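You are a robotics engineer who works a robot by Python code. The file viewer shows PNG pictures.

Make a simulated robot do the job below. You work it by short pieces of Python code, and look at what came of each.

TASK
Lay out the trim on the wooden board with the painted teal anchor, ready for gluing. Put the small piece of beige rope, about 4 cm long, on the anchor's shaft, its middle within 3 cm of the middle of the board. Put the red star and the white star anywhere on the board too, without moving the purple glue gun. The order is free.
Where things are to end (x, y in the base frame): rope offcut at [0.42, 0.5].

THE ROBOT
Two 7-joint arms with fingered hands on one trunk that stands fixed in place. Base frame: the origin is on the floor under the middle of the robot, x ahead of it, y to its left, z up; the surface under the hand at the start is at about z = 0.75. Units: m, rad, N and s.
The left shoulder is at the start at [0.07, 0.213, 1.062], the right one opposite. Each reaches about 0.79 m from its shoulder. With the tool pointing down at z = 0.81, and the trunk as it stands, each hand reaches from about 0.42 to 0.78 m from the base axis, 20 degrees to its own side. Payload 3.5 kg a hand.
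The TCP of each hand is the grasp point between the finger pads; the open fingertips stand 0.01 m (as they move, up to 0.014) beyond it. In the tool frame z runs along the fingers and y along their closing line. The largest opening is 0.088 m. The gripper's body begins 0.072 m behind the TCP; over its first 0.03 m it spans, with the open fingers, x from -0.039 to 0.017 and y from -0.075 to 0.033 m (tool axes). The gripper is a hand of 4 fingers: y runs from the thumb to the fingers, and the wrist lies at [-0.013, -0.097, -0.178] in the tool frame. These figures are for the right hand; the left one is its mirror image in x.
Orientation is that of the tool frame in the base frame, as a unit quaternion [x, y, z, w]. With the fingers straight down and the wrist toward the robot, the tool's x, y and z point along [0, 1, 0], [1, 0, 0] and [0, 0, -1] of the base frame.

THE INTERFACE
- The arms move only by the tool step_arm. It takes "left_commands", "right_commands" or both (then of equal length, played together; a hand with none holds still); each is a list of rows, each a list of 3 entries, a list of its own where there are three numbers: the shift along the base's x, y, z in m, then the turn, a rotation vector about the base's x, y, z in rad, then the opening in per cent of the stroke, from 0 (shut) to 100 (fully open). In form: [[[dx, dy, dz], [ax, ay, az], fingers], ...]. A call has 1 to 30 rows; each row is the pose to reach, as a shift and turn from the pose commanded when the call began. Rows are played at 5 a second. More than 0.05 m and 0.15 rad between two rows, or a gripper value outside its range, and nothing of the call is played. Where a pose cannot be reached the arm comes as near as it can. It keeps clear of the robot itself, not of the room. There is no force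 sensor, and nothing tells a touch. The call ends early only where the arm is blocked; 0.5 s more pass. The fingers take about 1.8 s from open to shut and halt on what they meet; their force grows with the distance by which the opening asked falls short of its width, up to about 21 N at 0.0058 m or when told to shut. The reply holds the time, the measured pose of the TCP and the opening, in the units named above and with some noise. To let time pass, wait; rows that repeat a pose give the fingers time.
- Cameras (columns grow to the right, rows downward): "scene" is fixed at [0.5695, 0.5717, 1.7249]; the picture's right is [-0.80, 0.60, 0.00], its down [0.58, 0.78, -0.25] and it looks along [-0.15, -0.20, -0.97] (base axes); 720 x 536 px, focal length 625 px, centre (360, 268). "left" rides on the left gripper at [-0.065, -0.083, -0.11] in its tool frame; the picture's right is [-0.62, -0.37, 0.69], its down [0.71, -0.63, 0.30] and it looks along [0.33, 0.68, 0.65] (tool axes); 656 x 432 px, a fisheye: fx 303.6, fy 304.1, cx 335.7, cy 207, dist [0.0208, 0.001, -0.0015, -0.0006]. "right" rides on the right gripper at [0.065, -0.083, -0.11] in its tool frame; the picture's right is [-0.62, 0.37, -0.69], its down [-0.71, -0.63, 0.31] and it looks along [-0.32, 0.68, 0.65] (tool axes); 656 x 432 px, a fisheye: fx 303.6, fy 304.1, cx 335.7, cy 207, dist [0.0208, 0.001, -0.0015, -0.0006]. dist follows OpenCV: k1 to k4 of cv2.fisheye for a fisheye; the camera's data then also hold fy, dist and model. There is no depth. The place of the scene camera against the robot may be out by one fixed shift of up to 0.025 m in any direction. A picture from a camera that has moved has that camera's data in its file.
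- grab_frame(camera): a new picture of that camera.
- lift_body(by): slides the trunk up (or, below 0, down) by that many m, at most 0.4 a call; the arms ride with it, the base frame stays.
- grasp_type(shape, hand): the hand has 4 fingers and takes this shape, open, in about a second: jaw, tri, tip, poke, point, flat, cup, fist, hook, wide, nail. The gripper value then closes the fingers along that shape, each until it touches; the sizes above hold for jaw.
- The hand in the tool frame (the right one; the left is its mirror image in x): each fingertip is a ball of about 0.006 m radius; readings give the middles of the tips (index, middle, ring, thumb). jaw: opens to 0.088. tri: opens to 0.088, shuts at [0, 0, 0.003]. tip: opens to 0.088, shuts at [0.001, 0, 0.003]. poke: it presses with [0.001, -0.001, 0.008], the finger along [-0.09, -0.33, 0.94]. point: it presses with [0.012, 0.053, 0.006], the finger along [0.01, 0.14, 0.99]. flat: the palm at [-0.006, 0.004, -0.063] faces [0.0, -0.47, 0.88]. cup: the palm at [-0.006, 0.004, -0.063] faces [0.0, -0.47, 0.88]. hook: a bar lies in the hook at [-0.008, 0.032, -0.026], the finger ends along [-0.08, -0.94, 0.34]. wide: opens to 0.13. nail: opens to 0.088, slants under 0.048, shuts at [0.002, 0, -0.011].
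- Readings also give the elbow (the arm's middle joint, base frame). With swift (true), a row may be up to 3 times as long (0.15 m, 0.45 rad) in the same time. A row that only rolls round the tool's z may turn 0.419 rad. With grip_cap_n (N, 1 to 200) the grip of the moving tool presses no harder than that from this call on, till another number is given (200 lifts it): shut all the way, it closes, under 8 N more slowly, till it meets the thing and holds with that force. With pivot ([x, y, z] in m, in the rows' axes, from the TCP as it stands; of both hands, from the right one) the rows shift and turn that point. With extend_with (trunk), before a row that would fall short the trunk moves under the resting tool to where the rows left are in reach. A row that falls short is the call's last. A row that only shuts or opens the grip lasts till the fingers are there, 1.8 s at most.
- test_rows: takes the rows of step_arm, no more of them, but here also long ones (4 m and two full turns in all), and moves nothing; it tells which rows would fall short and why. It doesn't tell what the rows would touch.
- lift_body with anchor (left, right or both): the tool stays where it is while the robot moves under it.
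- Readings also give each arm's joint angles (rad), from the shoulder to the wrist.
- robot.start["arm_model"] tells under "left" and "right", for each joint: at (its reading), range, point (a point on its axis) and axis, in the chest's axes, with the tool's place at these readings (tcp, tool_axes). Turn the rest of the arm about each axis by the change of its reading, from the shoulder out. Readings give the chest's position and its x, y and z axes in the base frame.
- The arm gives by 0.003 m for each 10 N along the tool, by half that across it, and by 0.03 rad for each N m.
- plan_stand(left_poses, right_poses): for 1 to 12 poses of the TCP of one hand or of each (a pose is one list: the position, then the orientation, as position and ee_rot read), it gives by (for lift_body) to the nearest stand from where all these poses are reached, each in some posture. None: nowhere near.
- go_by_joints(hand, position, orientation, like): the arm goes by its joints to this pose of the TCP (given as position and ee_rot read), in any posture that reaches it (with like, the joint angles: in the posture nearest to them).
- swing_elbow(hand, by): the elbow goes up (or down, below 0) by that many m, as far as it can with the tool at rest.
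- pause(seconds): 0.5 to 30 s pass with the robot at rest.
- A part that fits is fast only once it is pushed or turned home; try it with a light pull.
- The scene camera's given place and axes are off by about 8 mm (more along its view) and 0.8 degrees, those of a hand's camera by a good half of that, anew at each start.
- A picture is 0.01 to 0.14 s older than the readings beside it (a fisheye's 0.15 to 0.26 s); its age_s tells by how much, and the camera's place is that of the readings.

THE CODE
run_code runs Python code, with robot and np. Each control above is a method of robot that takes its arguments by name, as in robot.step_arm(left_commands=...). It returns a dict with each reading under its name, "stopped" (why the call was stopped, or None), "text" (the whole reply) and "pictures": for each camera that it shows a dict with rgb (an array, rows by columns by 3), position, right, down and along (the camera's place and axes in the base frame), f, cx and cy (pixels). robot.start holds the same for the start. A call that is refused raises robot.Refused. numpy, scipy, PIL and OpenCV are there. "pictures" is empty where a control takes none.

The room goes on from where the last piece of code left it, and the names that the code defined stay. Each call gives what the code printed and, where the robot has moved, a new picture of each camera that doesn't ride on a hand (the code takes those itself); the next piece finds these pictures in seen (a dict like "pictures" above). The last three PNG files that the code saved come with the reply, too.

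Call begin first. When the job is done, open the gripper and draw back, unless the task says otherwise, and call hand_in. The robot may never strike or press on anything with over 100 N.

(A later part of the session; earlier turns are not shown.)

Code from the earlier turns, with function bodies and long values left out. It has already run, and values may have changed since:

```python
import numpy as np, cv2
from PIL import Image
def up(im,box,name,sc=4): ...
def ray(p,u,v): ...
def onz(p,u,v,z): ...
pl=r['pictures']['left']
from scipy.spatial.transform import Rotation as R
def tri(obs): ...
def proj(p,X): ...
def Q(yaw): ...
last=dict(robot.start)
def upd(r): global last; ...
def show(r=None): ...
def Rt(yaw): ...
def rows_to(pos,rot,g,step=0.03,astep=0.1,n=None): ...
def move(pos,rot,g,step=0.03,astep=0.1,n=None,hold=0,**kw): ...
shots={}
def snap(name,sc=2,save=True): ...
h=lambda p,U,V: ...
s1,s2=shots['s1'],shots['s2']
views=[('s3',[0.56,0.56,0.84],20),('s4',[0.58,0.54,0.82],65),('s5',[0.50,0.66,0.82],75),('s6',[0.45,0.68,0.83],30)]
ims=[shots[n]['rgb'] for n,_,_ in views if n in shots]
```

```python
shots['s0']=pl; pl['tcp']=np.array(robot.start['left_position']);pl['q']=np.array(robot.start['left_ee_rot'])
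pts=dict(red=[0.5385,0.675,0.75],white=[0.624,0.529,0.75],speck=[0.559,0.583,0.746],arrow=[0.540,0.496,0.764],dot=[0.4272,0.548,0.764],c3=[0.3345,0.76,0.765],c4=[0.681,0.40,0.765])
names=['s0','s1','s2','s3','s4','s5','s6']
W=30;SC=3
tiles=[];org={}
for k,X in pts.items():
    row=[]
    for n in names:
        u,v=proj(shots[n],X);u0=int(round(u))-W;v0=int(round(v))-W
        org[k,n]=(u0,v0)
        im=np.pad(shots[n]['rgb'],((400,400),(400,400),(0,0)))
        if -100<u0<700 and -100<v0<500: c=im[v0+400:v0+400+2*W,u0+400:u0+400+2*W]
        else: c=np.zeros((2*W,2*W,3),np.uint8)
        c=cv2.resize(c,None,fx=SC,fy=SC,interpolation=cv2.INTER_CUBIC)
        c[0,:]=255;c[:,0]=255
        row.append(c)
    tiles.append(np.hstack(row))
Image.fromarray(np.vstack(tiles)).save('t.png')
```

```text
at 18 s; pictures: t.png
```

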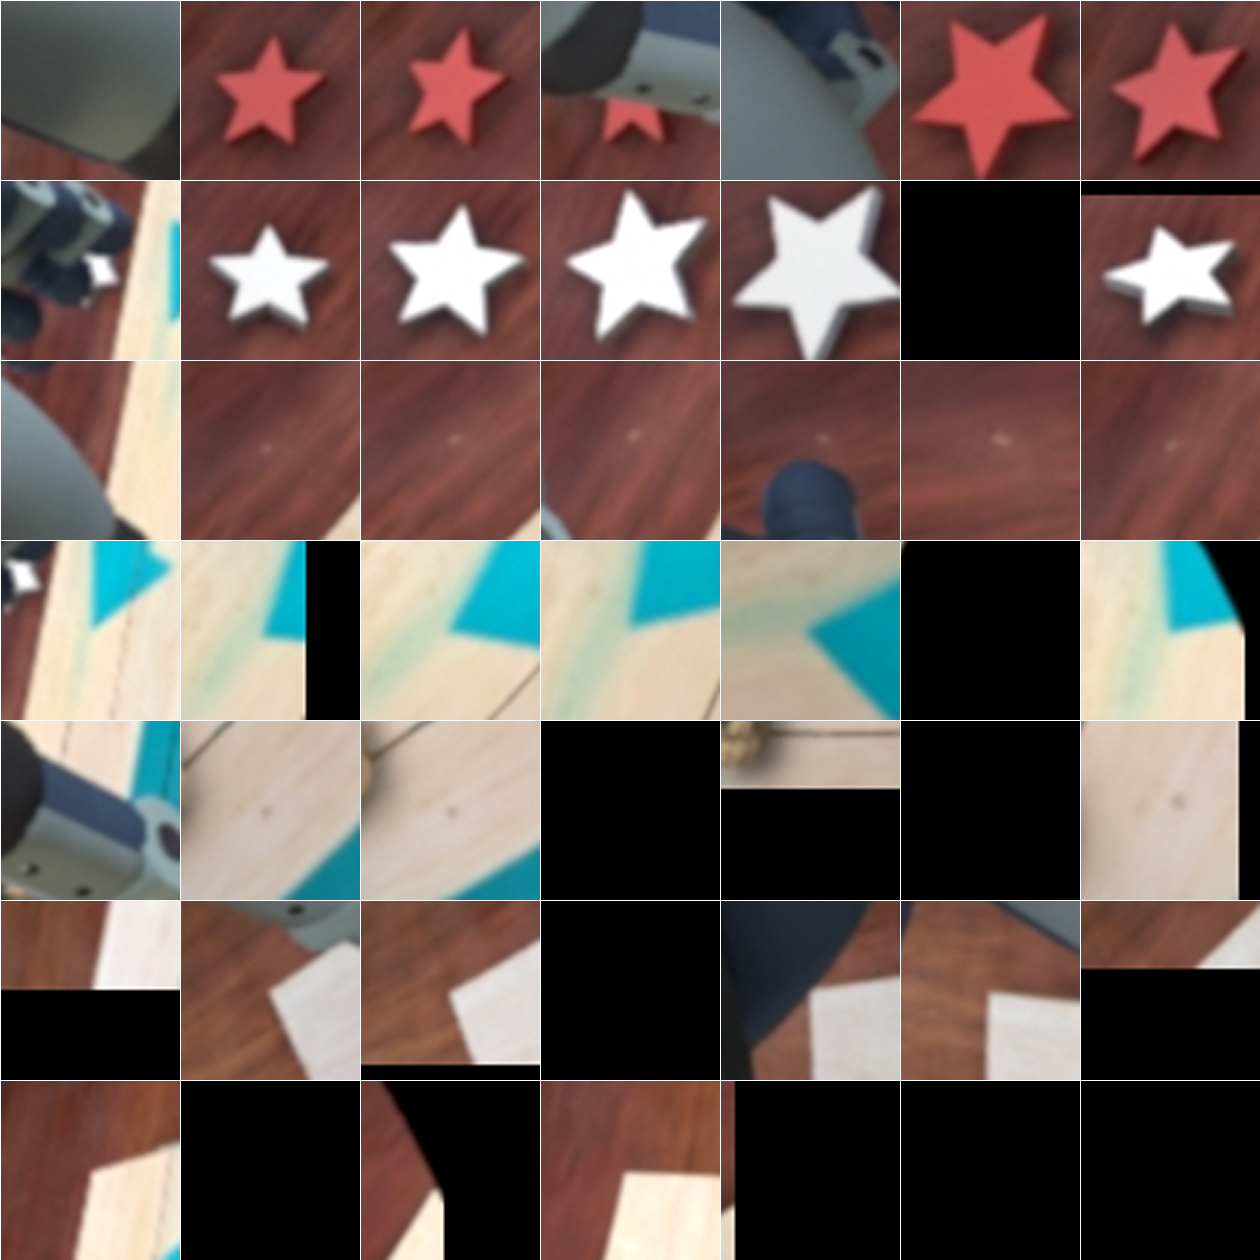

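```python
from scipy.optimize import least_squares
T={'speck':{'s1':(266,449),'s2':(455,440),'s3':(633,435),'s4':(823,439),'s5':(1001,439),'s6':(1172,445)},
'arrow':{'s0':(93,629),'s1':(263,637),'s2':(450,631),'s3':(631,628),'s4':(806,632),'s6':(1169,632)},
'dot':{'s1':(266,812),'s2':(451,812),'s6':(1178,801)},
'c3':{'s1':(269,991),'s2':(449,991),'s4':(809,990),'s5':(988,992)},
'c4':{'s0':(91,1172),'s3':(624,1172)}}
keys=list(pts)
obs=[]
for k,d in T.items():
    for n,(U,V) in d.items():
        i=keys.index(k);j=names.index(n);u0,v0=org[k,n]
        obs.append((k,n,u0+(U-j*180+.5)/3-.5,v0+(V-i*180+.5)/3-.5))
def starmask(p,X,kind,W=45):
    u,v=proj(p,X);im=p['rgb'].astype(float)
    if kind=='white': m=(im.min(2)>185)&(im[...,2]>im[...,0]-18)
    else: m=(im[...,0]>165)&(im[...,0]-im[...,1]>85)
    n,lab,st,cen=cv2.connectedComponentsWithStats(m.astype(np.uint8))
    c=[i for i in range(1,n) if st[i,4]>100]
    i=min(c,key=lambda i:np.hypot(cen[i,0]-u,cen[i,1]-v))
    return lab==i
def starc(p,X,kind):
    m=starmask(p,X,kind);vs,us=np.nonzero(m)
    K=np.array([[p['f'],0,p['cx']],[0,p['fy'],p['cy']],[0,0,1.]])
    # rectify onto plane for an unbiased centre
    g=np.arange(-0.035,0.035,0.0005);GX,GY=np.meshgrid(g,g)
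    P=np.stack([GX+X[0],GY+X[1],GX*0+X[2]],-1).reshape(-1,3)-p['position']
    C=np.stack([P@p['right'],P@p['down'],P@p['along']],-1)
    uv=cv2.fisheye.projectPoints(C.reshape(-1,1,3),np.zeros(3),np.zeros(3),K,np.array(p['dist'],float))[0].reshape(GX.shape+(2,)).astype(np.float32)
    w=cv2.remap(m.astype(np.float32),uv[...,0],uv[...,1],cv2.INTER_LINEAR)
    c=np.array([X[0]+(w*GX).sum()/w.sum(),X[1]+(w*GY).sum()/w.sum(),X[2]])
    z=(GX+X[0]-c[0])+1j*(GY+X[1]-c[1])
    ang=np.degrees(np.angle((w*z**5).sum()))/5
    return c,ang%72,w.sum()*0.0005**2,np.abs(z[w>.5]).max()
for k,ns in (('red',['s1','s2','s5','s6']),('white',['s1','s2','s3','s4','s6'])):
    for n in ns:
        c,a,A,rm=starc(shots[n],pts[k],k);print(k,n,c.round(4),round(a,1),A,rm)
        obs.append((k,n,*proj(shots[n],c)))
def corr(p,x):
    Rq=R.from_quat(p['q']);q=dict(p)
    q['position']=p['position']+Rq.apply(x[:3]);D=R.from_rotvec(Rq.apply(x[3:6]))
    for a in('right','down','along'): q[a]=D.apply(p[a])
    return q
def res(x):
    out=[]
    cs={n:corr(shots[n],x) for n in names}
    for j,n in enumerate(names):
        e=x[6+3*len(keys)+6*j:][:6]; cs[n]['position']=cs[n]['position']+e[:3];D=R.from_rotvec(e[3:])
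        for a in('right','down','along'): cs[n][a]=D.apply(cs[n][a])
        out+=list(e[:3]/0.0005)+list(e[3:]/0.002)
    for k,n,u,v in obs:
        i=keys.index(k);out+=list((proj(cs[n],x[6+3*i:9+3*i])-[u,v])/0.5)
    out+=list(x[:3]/0.003)+list(x[3:6]/0.006)
    return np.array(out)
x0=np.r_[np.zeros(6),np.ravel([pts[k] for k in keys]),np.zeros(6*len(names))]
sol=least_squares(res,x0,x_scale=0.001)
cal=sol.x[:6];cov=np.linalg.inv(sol.jac.T@sol.jac);sd=np.sqrt(np.diag(cov))
print(cal.round(4),sd[:6].round(4),np.sqrt(np.mean(sol.fun**2)))
for i,k in enumerate(keys): print(k,sol.x[6+3*i:9+3*i].round(4),sd[6+3*i:9+3*i].round(4))
```

```text
red s1 [0.5383 0.6763 0.75  ] 65.4 0.00056438503 0.01875992523344402
red s2 [0.5393 0.6758 0.75  ] 65.3 0.0006003809 0.01879167388410728
red s5 [0.5388 0.6753 0.75  ] 65.2 0.0006004629 0.019794276889333277
red s6 [0.5386 0.6738 0.75  ] 65.4 0.00056633056 0.019255264677633565
white s1 [0.6224 0.5306 0.75  ] 57.4 0.00061952224 0.019699697498501912
white s2 [0.6245 0.5289 0.75  ] 57.2 0.0006522278 0.020362187621449652
white s3 [0.6251 0.5276 0.75  ] 57.1 0.00065334083 0.020540141121160878
white s4 [0.625  0.5285 0.75  ] 57.3 0.0006138525 0.02011970846902682
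white s6 [0.6226 0.5286 0.75  ] 57.4 0.0006229856 0.019919801315718324
[ 0.0009 -0.0025 -0.     -0.0014 -0.0054  0.0004] [0.0011 0.0011 0.003  0.0034 0.0033 0.0028] 0.34429640830492103
red [0.5383 0.6741 0.7486] [0.0009 0.001  0.0033]
white [0.6241 0.527  0.7485] [0.001  0.001  0.0032]
speck [0.5617 0.5813 0.743 ] [0.0009 0.0009 0.0031]
arrow [0.5385 0.4947 0.764 ] [0.001  0.0009 0.0031]
dot [0.4262 0.5459 0.7648] [0.0009 0.0009 0.0032]
c3 [0.3344 0.757  0.7652] [0.0013 0.0017 0.0035]
c4 [0.6804 0.4006 0.7656] [0.0025 0.0014 0.0038]
at 18 s; pictures: none, as the robot has not moved
```

```python
C=lambda n:corr(shots[n],cal)
for U,V in ((805,573),(774,601),(835,545)): print(onz(*h(C('s1'),U,V),0.75))
move([0.429,0.720,0.81],Rt(45),30,hold=3)
p=snap('s7',save=False);p=C('s7')
print(last['left_fingertips'],last['left_gripper_width'])
def toolimg(p,name,x=0.0):
    Rq=R.from_quat(p['q'])
    ys=np.arange(-0.08,0.08,0.000125);zs=np.arange(-0.07,0.04,0.000125)
    GY,GZ=np.meshgrid(ys,zs)
    P=Rq.apply(np.stack([GY*0+x,GY,GZ],-1).reshape(-1,3))+p['tcp']-p['position']
    Cc=np.stack([P@p['right'],P@p['down'],P@p['along']],-1)
    K=np.array([[p['f'],0,p['cx']],[0,p['fy'],p['cy']],[0,0,1.]])
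    uv=cv2.fisheye.projectPoints(Cc.reshape(-1,1,3),np.zeros(3),np.zeros(3),K,np.array(p['dist'],float))[0].reshape(GY.shape+(2,)).astype(np.float32)
    im=cv2.remap(p['rgb'],uv[...,0],uv[...,1],cv2.INTER_CUBIC)
    for y in np.arange(-0.08,0.081,0.01):
        u=int((y+0.08)/0.000125);cv2.line(im,(u,0),(u,im.shape[0]),(255,255,0) if abs(y)<1e-6 else (150,150,150),1)
    for z in np.arange(-0.07,0.041,0.01):
        v=int((z+0.07)/0.000125);cv2.line(im,(0,v),(im.shape[1],v),(255,255,0) if abs(z)<1e-6 else (150,150,150),1)
    for i in (0,3):
        t=last['left_fingertips'][i];cv2.circle(im,(int((t[1]+0.08)/0.000125),int((t[2]+0.07)/0.000125)),48,(0,255,0),1)
    Image.fromarray(im).save(name)
toolimg(p,'a.png')
def overlay(p,name,extra=[],box=(240,150,480,380),sc=5):
    x0,y0,x1,y1=box
    im=cv2.resize(p['rgb'][y0:y1,x0:x1],None,fx=sc,fy=sc,interpolation=cv2.INTER_CUBIC)
    f=lambda X:tuple(int(round(a)) for a in (proj(p,X)-[x0,y0]+.5)*sc-.5)
    Rq=R.from_quat(p['q'])
    for i in (0,3):
        X=Rq.apply(last['left_fingertips'][i])+p['tcp']
        cv2.circle(im,f(X),int(0.006/np.linalg.norm(X-p['position'])*p['f']*sc),(0,255,0),1)
    for X in extra: cv2.drawMarker(im,f(X),(0,255,255),cv2.MARKER_CROSS,14,1)
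    Image.fromarray(im).save(name)
overlay(p,'b.png',[[0.429,0.720,0.75]])
```

```text
[0.42762353 0.71910772 0.75      ]
[0.4116169  0.73489967 0.75      ]
[0.4426269 0.7043742 0.75     ]
t 18.9 pos [0.4291, 0.7199, 0.8105] rot [0.382, 0.924, 0.002, -0.003] w 0.0268 stopped None
[[-0.0005, 0.02, -0.0099], [0.0082, -0.0024, -0.0388], [0.0212, -0.0057, -0.046], [-0.0021, -0.0203, -0.0105]] 0.0267
at 19 s; pictures: scene, a.png, b.png
```

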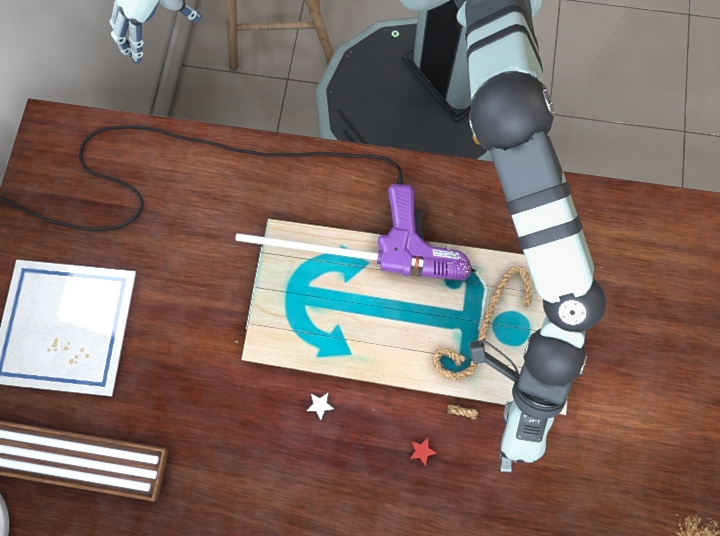

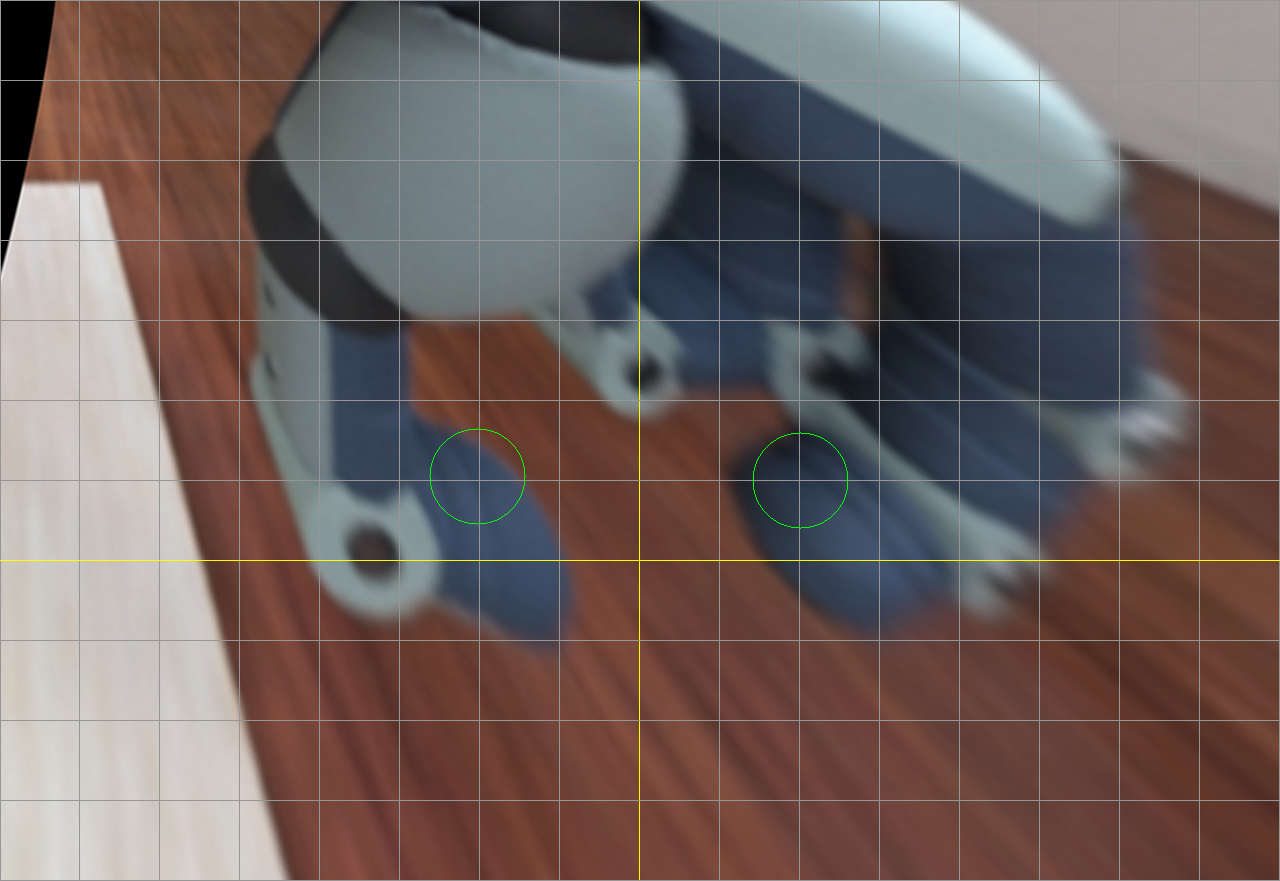

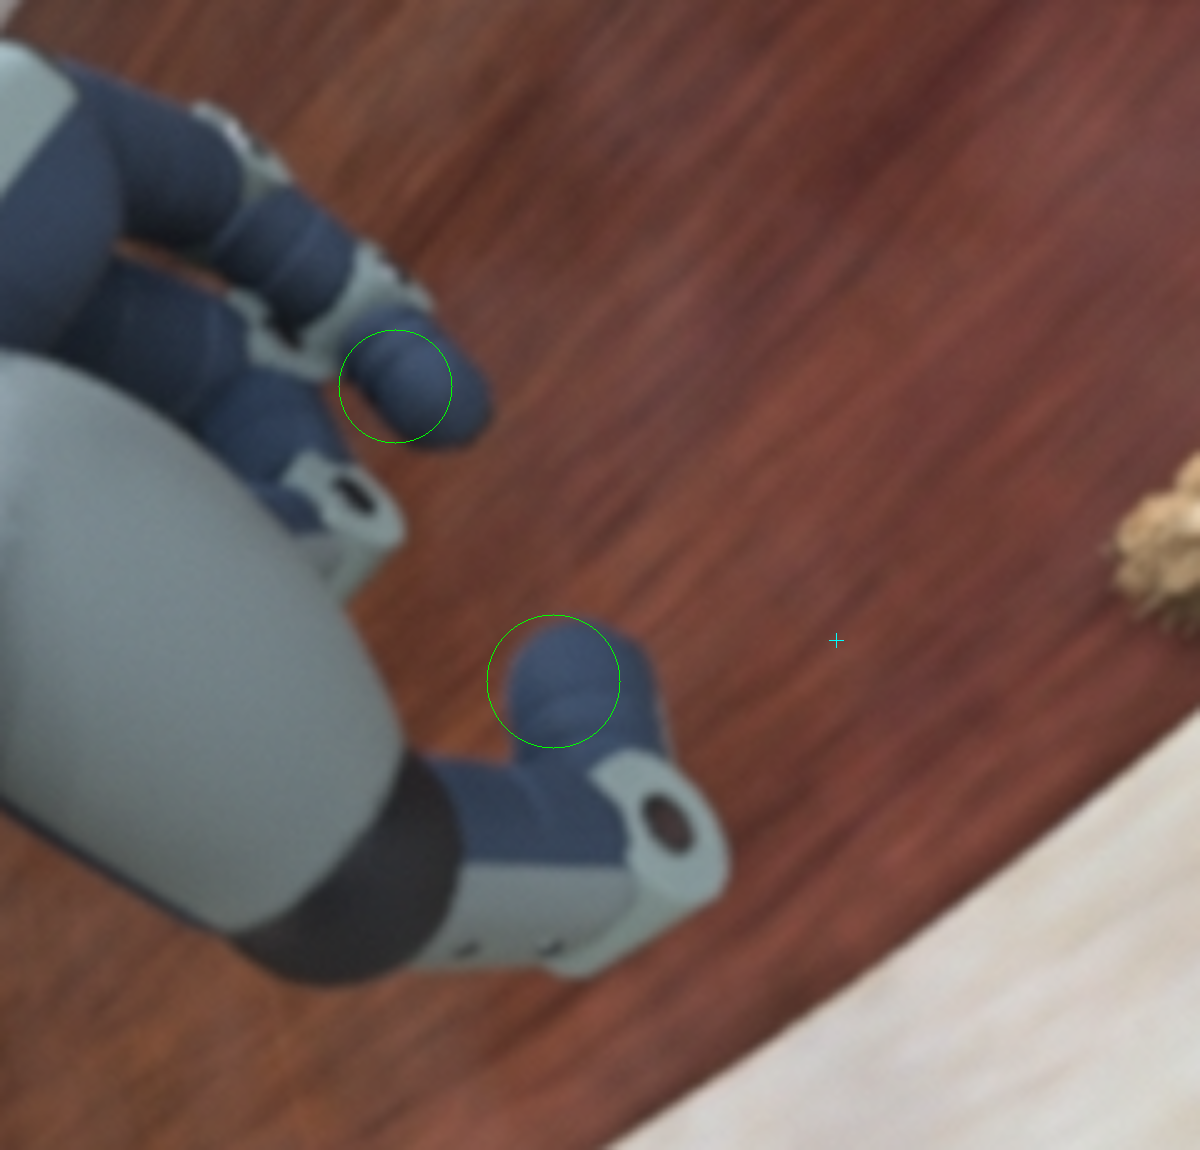

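```python
up(seen['scene']['rgb'],(220,170,600,490),'a.png',3)
Image.fromarray(cv2.resize(shots['s7']['rgb'],None,fx=2,fy=2,interpolation=cv2.INTER_CUBIC)).save('b.png')
upd(robot.pause(seconds=2))
p=snap('s8')
```

```text
at 22 s; pictures: scene, a.png, b.png, s8.png
```

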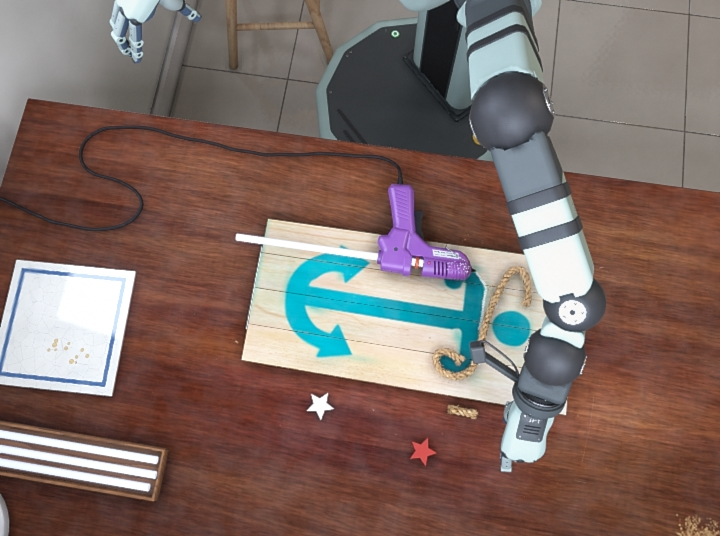

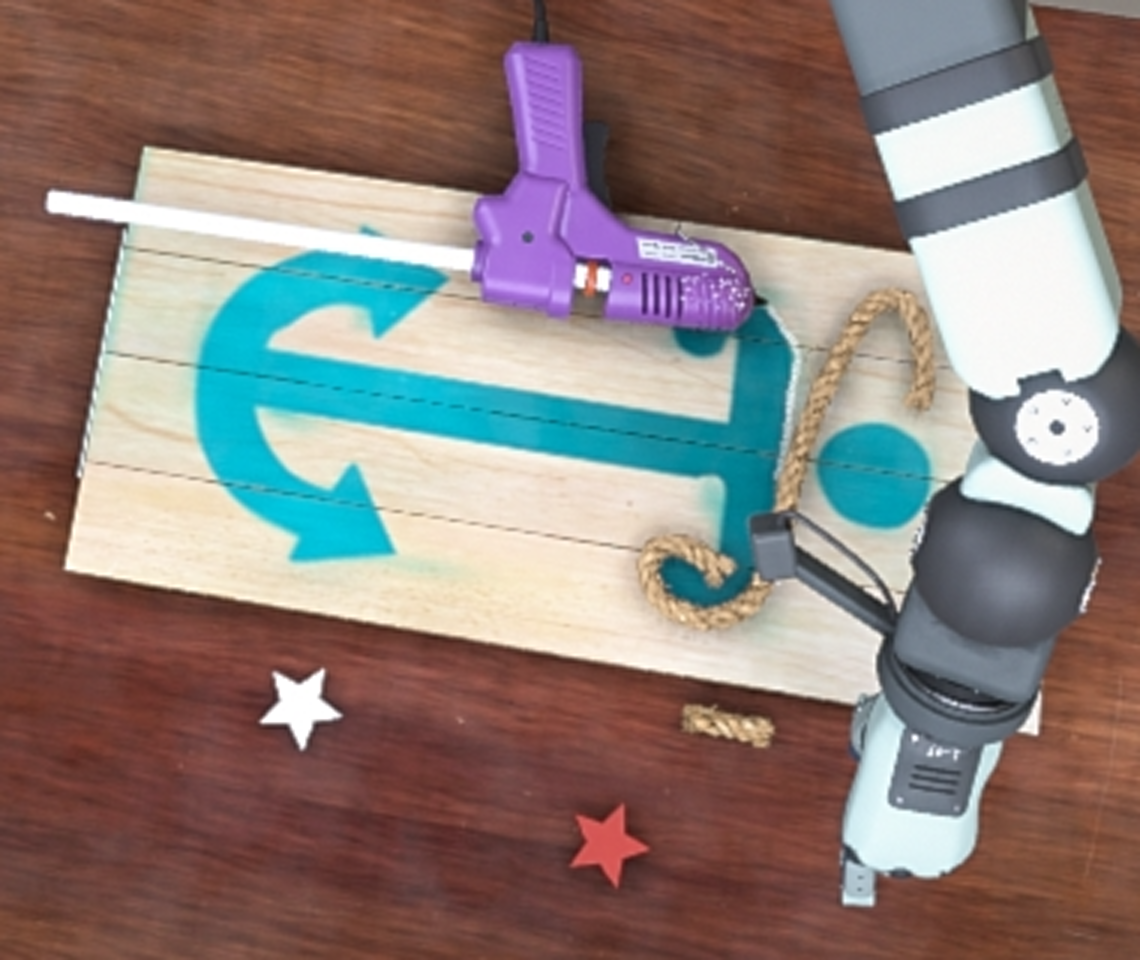

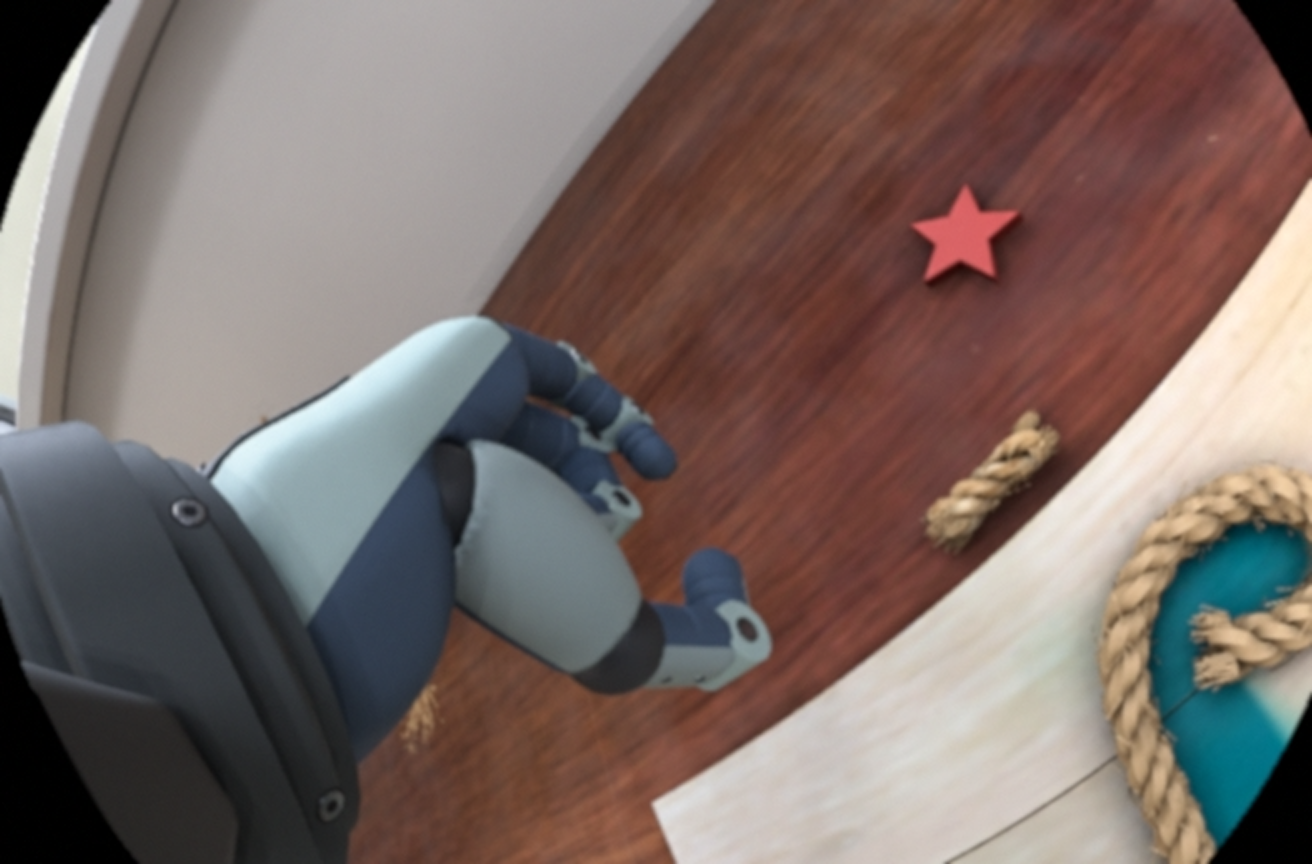

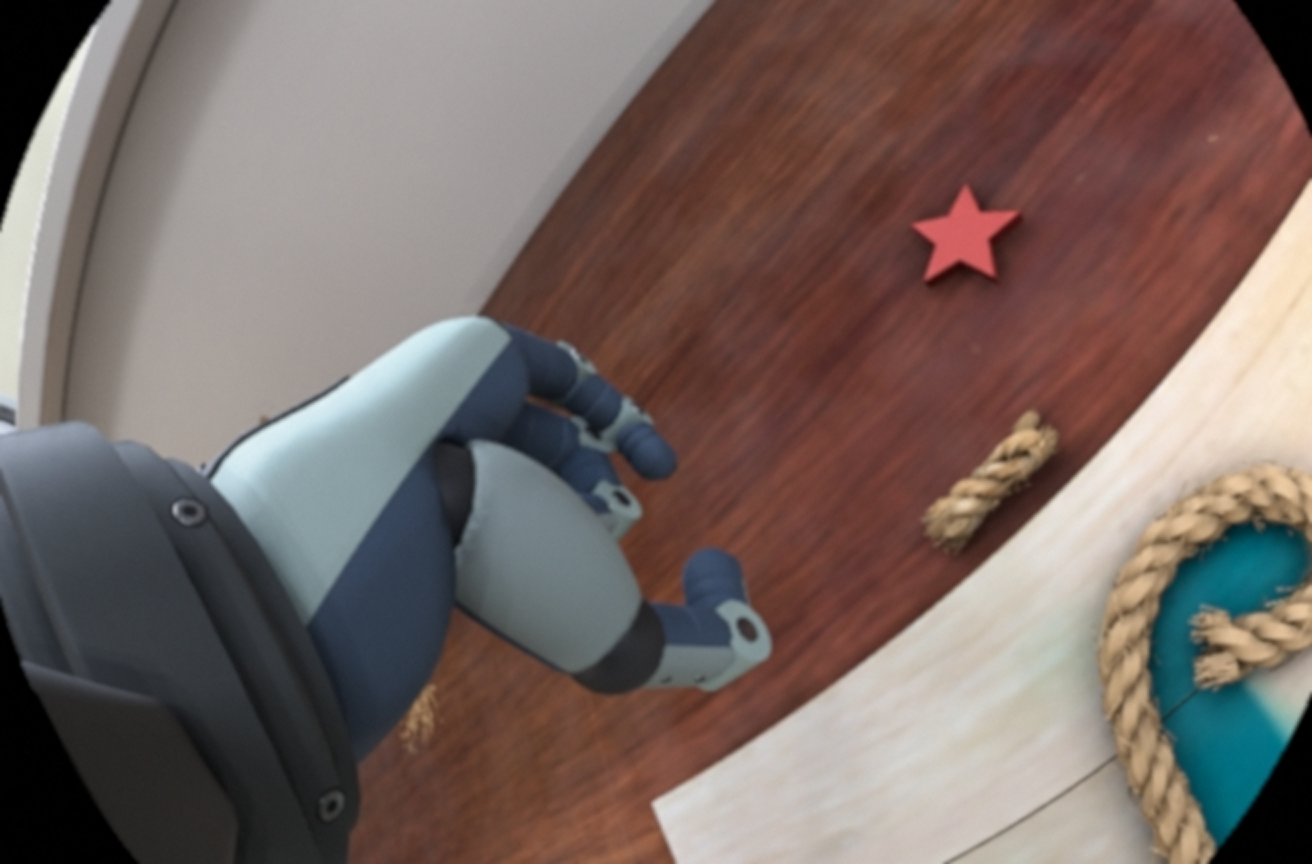

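```python
p=C('s8')
e0=np.array([0.3344,0.757]);e1=np.array([0.6804,0.4006]);ed=(e1-e0)/np.linalg.norm(e1-e0);en=np.array([-ed[1],ed[0]])
print(ed,en)
for U,V in ((992,481),(940,535),(1043,426)):
    X=onz(*h(p,U,V),0.749);print(X,(X[:2]-e0)@en)
for U,V in ((652,803),(900,630),(1060,468),(1200,330)):
    X=onz(*h(p,U,V),0.765);print('edge',X,(X[:2]-e0)@en)
def planimg(p,c,z,name,half=0.06,res=0.000125,yaw=45,marks=[]):
    # picture up = direction yaw
    g=np.arange(-half,half,res);GX,GY=np.meshgrid(g,g)
    a=np.radians(yaw);f=np.array([np.cos(a),np.sin(a),0]);rt=np.array([np.sin(a),-np.cos(a),0])
    P=(np.array([c[0],c[1],z])+GX[...,None]*rt-GY[...,None]*f).reshape(-1,3)-p['position']
    Cc=np.stack([P@p['right'],P@p['down'],P@p['along']],-1)
    K=np.array([[p['f'],0,p['cx']],[0,p['fy'],p['cy']],[0,0,1.]])
    uv=cv2.fisheye.projectPoints(Cc.reshape(-1,1,3),np.zeros(3),np.zeros(3),K,np.array(p['dist'],float))[0].reshape(GY.shape+(2,)).astype(np.float32)
    im=cv2.remap(p['rgb'],uv[...,0],uv[...,1],cv2.INTER_CUBIC)
    for y in np.arange(-half,half+1e-6,0.01):
        u=int(round((y+half)/res));col=(255,255,0) if abs(y)<1e-6 else (130,130,130)
        cv2.line(im,(u,0),(u,im.shape[0]),col,1);cv2.line(im,(0,u),(im.shape[1],u),col,1)
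    for X in marks:
        d=np.array([X[0]-c[0],X[1]-c[1],0]);cv2.circle(im,(int((d@rt+half)/res),int((-d@f+half)/res)),int(0.006/res),(0,255,0),1)
    Image.fromarray(im).save(name)
oc=onz(*h(p,992,481),0.749)
planimg(p,oc,0.749,'c.png',half=0.04,res=0.0001)
move([0.429,0.720,0.83],Rt(45),30)
upd(robot.grasp_type(shape='tip',hand='left'))
move([0.429,0.720,0.83],Rt(45),25,hold=3)
snap('s9',save=False);print(last['left_fingertips'])
toolimg(C('s9'),'a.png');overlay(C('s9'),'b.png')
```

```text
[ 0.69656074 -0.71749783] [0.71749783 0.69656074]
[0.45403946 0.66319482 0.749     ] 0.020500042075881263
[0.43809642 0.6779791  0.749     ] 0.019359096434751064
[0.46954959 0.64833694 0.749     ] 0.021279116421213874
edge [0.3336301  0.75687147 0.765     ] -0.0006419313579757954
edge [0.40997335 0.6799434  0.765     ] 0.0005491085638619831
edge [0.45344932 0.64034301 0.765     ] 0.004158950651043643
edge [0.48642809 0.60153596 0.765     ] 0.0007896764590598252
t 22.6 pos [0.4267, 0.7189, 0.8311] rot [0.382, 0.924, 0.0, 0.001] w 0.0267 stopped None
t 24.8 pos [0.4288, 0.7214, 0.8286] rot [0.383, 0.924, 0.0, 0.001] w 0.025 stopped None
[[0.0002, 0.0152, 0.0029], [0.0078, -0.0038, -0.0396], [0.0212, -0.0057, -0.046], [0.0004, -0.0167, 0.002]]
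at 25 s; pictures: scene, c.png, a.png, b.png
```

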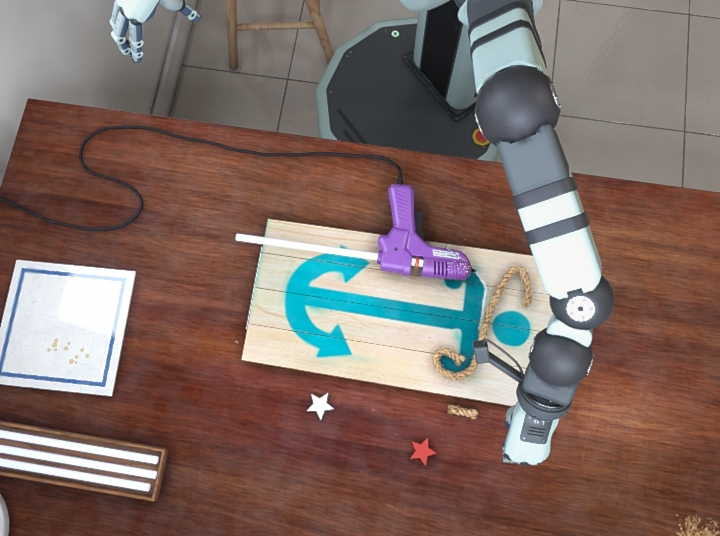

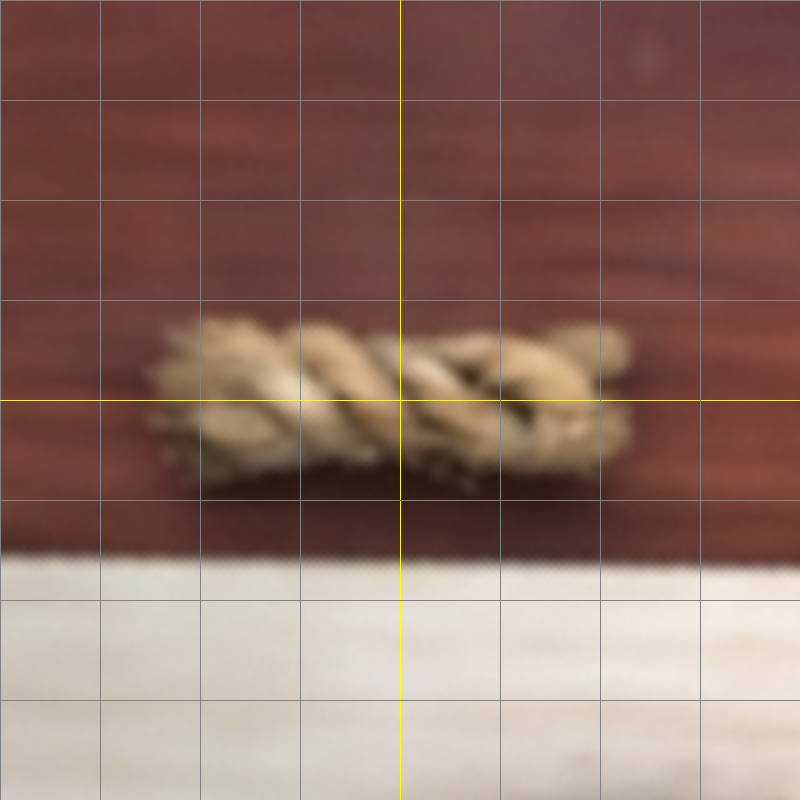

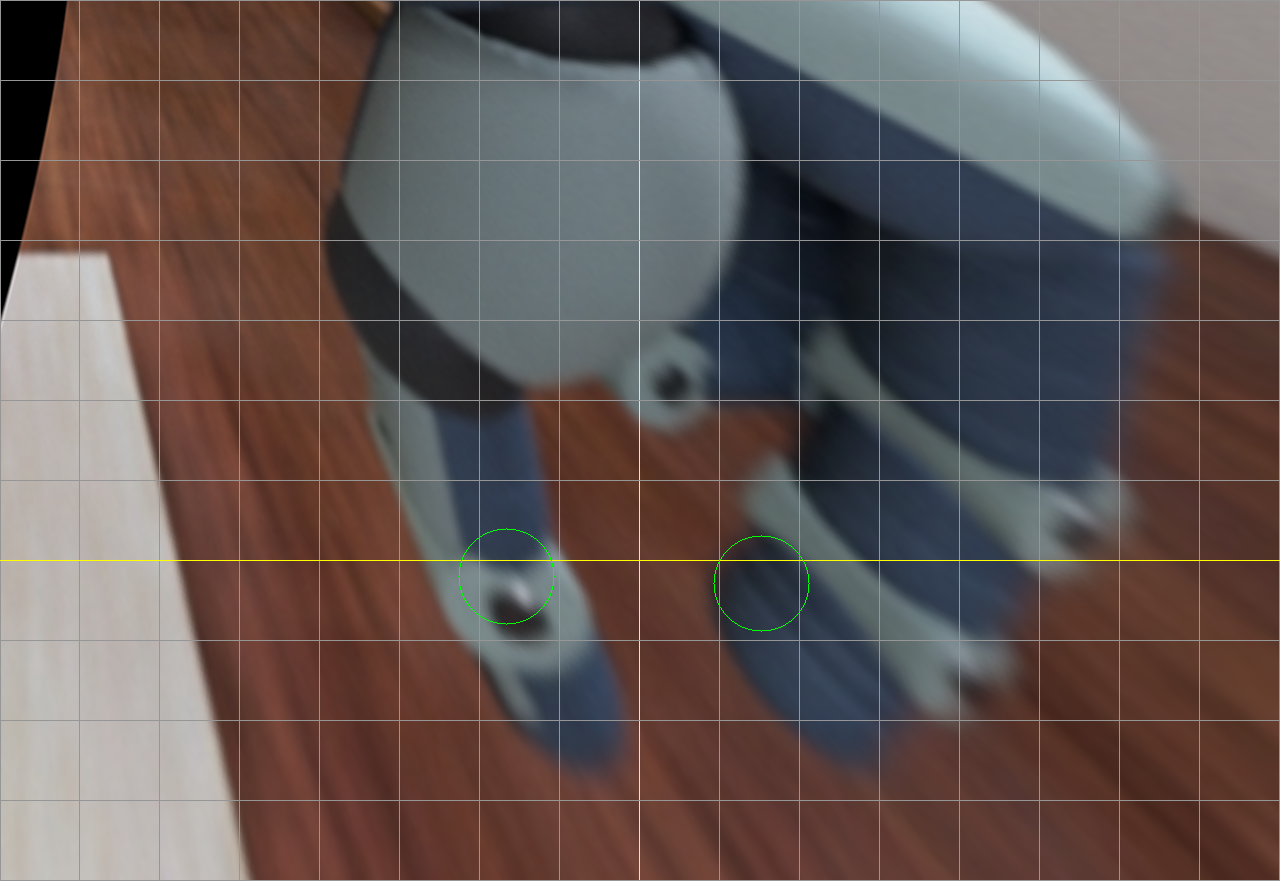

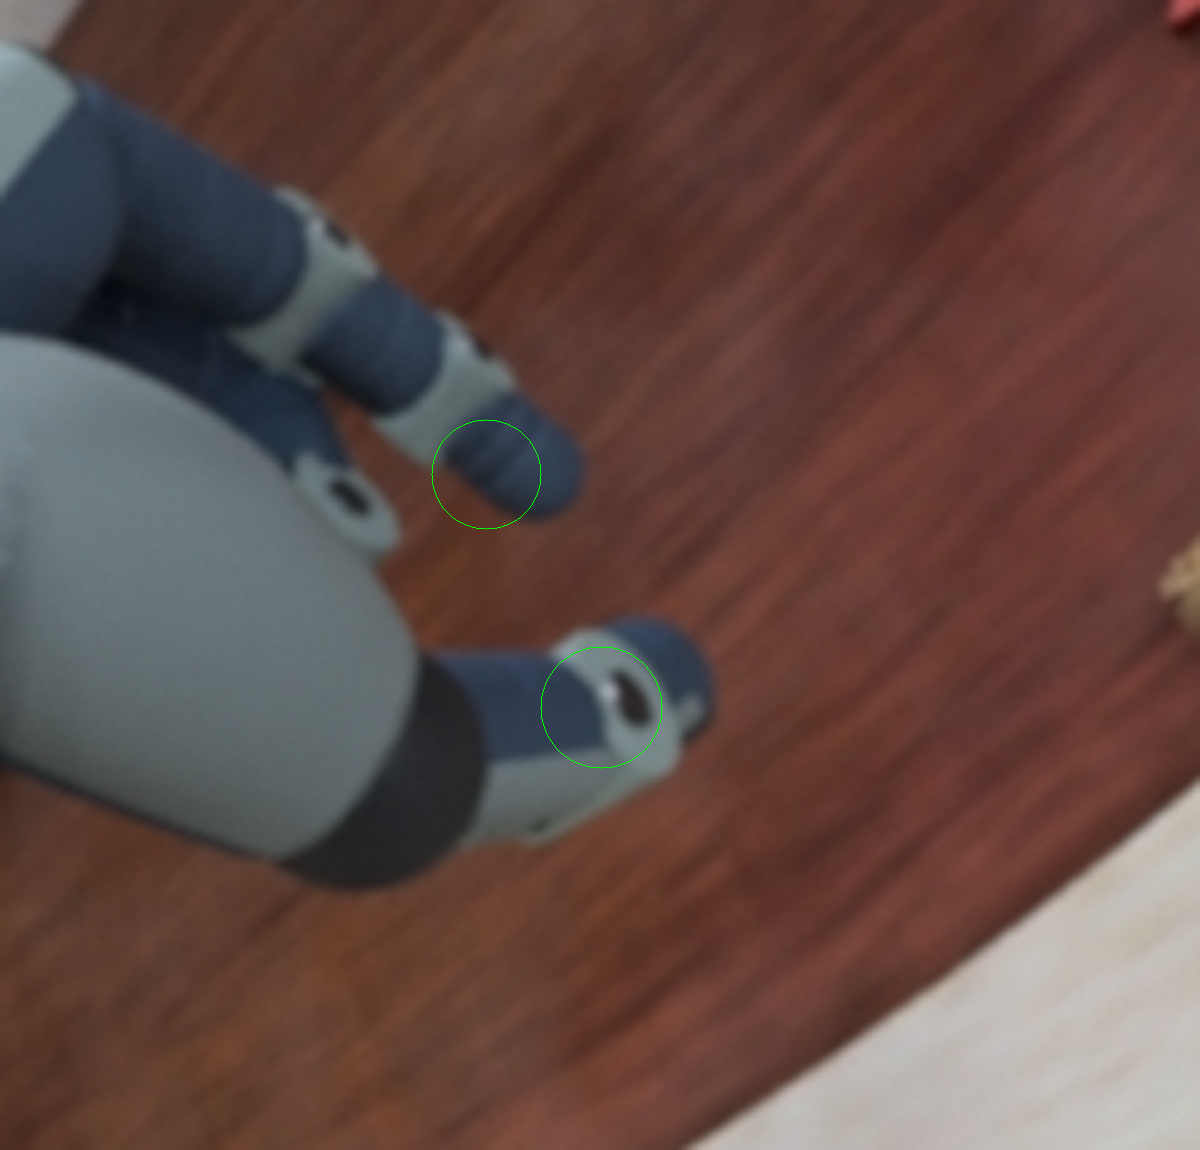

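```python
cr=lambda U,V:(240+(U+.5)/5-.5,150+(V+.5)/5-.5)
tipobs=[('s9',[0.0002,0.0152,0.0029],cr(535,468)),('s9',[0.0004,-0.0167,0.002],cr(660,673)),
        ('s7',[-0.0005,0.02,-0.0099],cr(443,400)),('s7',[-0.0021,-0.0203,-0.0105],cr(585,686))]
def res2(x):
    out=list(res(x))
    out[-6:]=list(x[:3]/0.005)+list(x[3:6]/0.008)
    for n,t,uv in tipobs:
        p=corr(shots[n],x);X=R.from_quat(p['q']).apply(t)+p['tcp']
        out+=list((proj(p,X)-uv)/1.5)
    return np.array(out)
sol=least_squares(res2,sol.x,x_scale=0.001)
cal=sol.x[:6];cov=np.linalg.inv(sol.jac.T@sol.jac);sd=np.sqrt(np.diag(cov))
print(cal.round(4),sd[:6].round(4),np.sqrt(np.mean(sol.fun**2)),sol.fun[-8:].round(2))
P={}
for i,k in enumerate(keys): P[k]=sol.x[6+3*i:9+3*i];print(k,P[k].round(4),sd[6+3*i:9+3*i].round(4))
toolimg(C('s9'),'a.png',x=-0.007);overlay(C('s9'),'b.png')
for n in('s7','s9'):
    p=shots[n];print(R.from_quat(p['q']).inv().apply(p['position']-p['tcp']))
```

```text
[ 0.0022 -0.0038 -0.0066 -0.003  -0.0079  0.0012] [0.0008 0.001  0.001  0.0037 0.0033 0.0029] 0.6213162874327605 [-0.92  0.86 -2.07  3.55 -0.18 -1.42  2.48 -1.62]
red [0.5373 0.674  0.7551] [0.0007 0.0009 0.0015]
white [0.6229 0.5268 0.7555] [0.0007 0.001  0.0014]
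speck [0.5606 0.5811 0.7498] [0.0006 0.0008 0.0013]
arrow [0.5373 0.4946 0.7708] [0.0007 0.0009 0.0011]
dot [0.4249 0.5458 0.7709] [0.0006 0.0008 0.0014]
c3 [0.3334 0.7569 0.7715] [0.0012 0.0017 0.002 ]
c4 [0.6789 0.4005 0.773 ] [0.0024 0.0014 0.0026]
[-0.06524877 -0.08274853 -0.11027651]
[-0.0674213  -0.0816231  -0.11143818]
at 25 s; pictures: a.png, b.png
```

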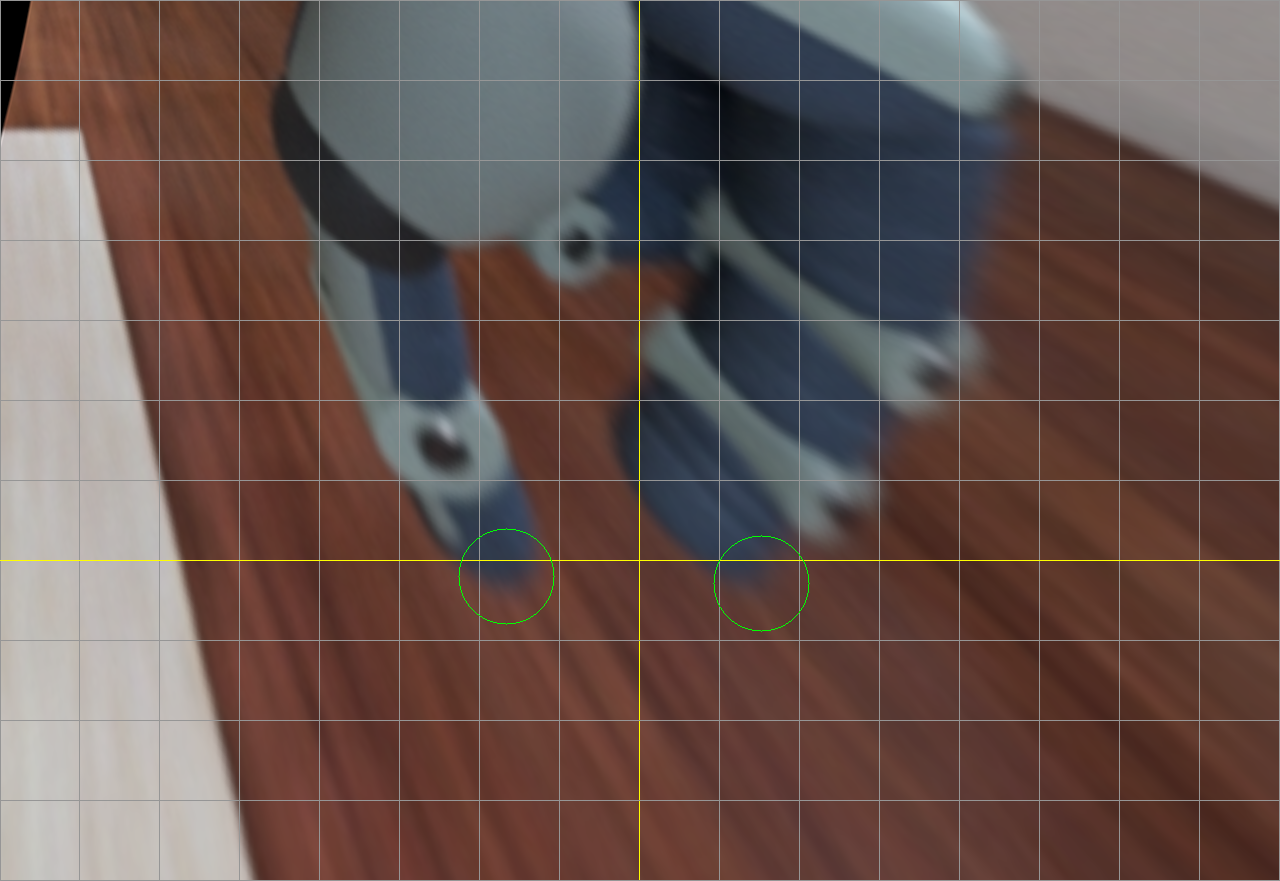

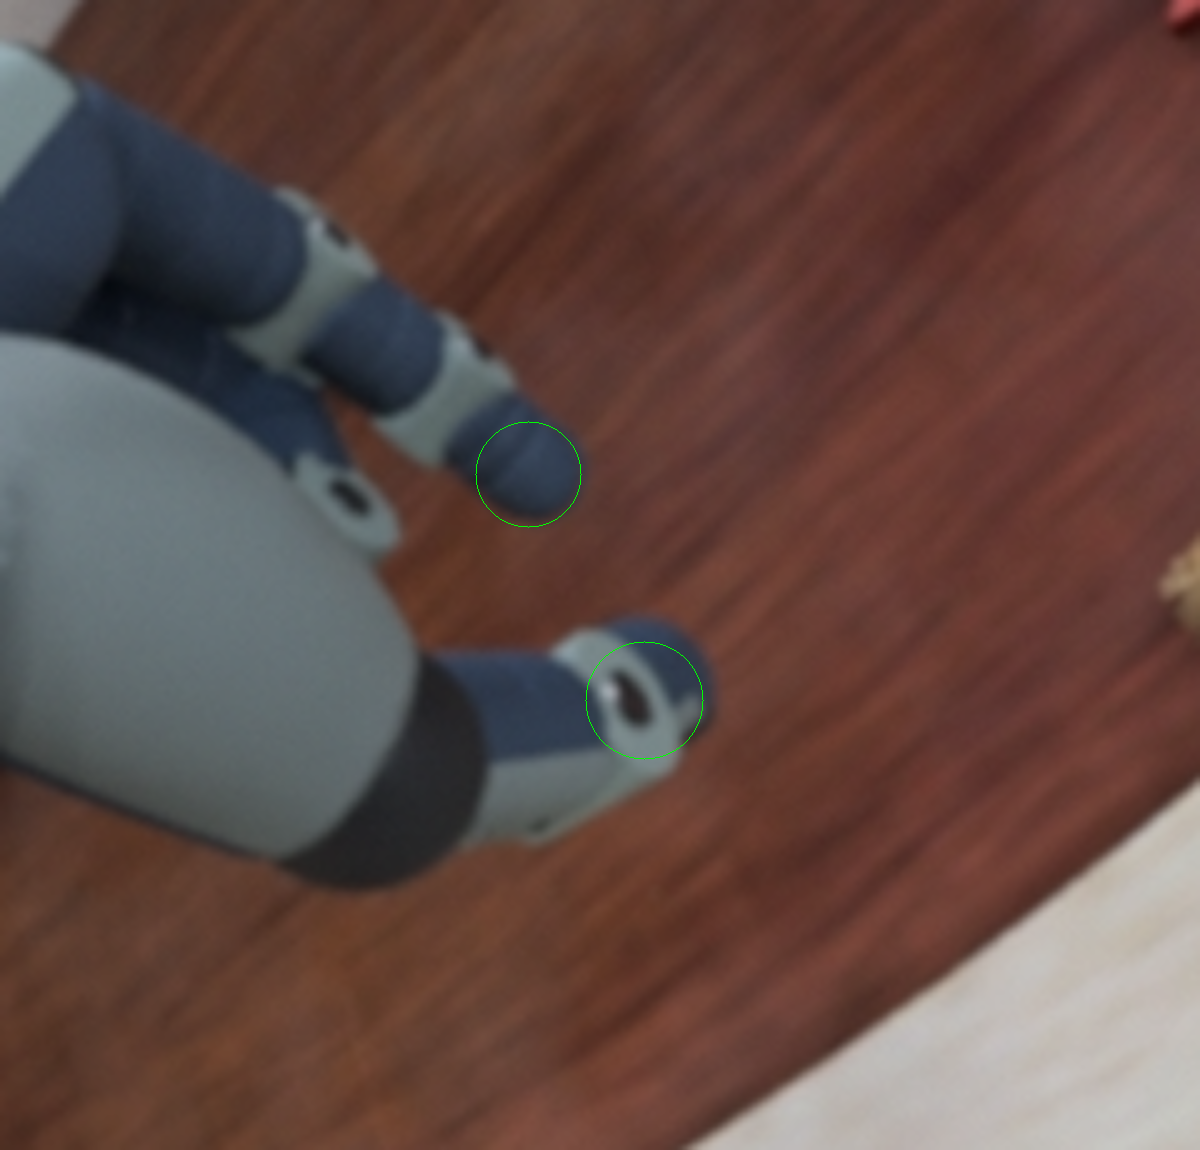

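```python
upd(robot.grasp_type(shape='poke',hand='left'))
print(last['left_fingertips'],last['left_gripper_width'])
L=[];M=[]
for i in range(6):
    upd(robot.pause(seconds=0.5));L.append(last['left_position']+last['left_ee_rot'])
    M.append(robot.grab_frame(camera='left')['pictures']['left']['position'])
print(np.array(L),np.array(M))
snap('s10');print(last['left_fingertips'])
toolimg(C('s10'),'a.png',x=-0.003)
```

```text
[[-0.001, 0.0029, 0.0032], [0.007, -0.0024, -0.0354], [0.0208, -0.0053, -0.0412], [-0.0102, 0.0013, -0.0329]] 0.0001
[[0.4289 0.7213 0.8287 0.383  0.924  0.     0.001 ]
 [0.4288 0.7213 0.8287 0.383  0.924  0.     0.001 ]
 [0.4288 0.7213 0.8286 0.383  0.924  0.     0.001 ]
 [0.4288 0.7213 0.8287 0.383  0.924  0.     0.001 ]
 [0.4288 0.7213 0.8287 0.383  0.924  0.     0.001 ]
 [0.4288 0.7213 0.8287 0.383  0.924  0.     0.001 ]] [[0.4186 0.616  0.9402]
 [0.4185 0.6161 0.9401]
 [0.4185 0.6161 0.9401]
 [0.4185 0.6161 0.9401]
 [0.4185 0.6161 0.9401]
 [0.4185 0.6161 0.9401]]
[[-0.0011, 0.0012, 0.0026], [0.0066, -0.0031, -0.0391], [0.0215, -0.0063, -0.0458], [-0.0052, -0.0025, -0.0347]]
at 30 s; pictures: scene, s10.png, a.png
```

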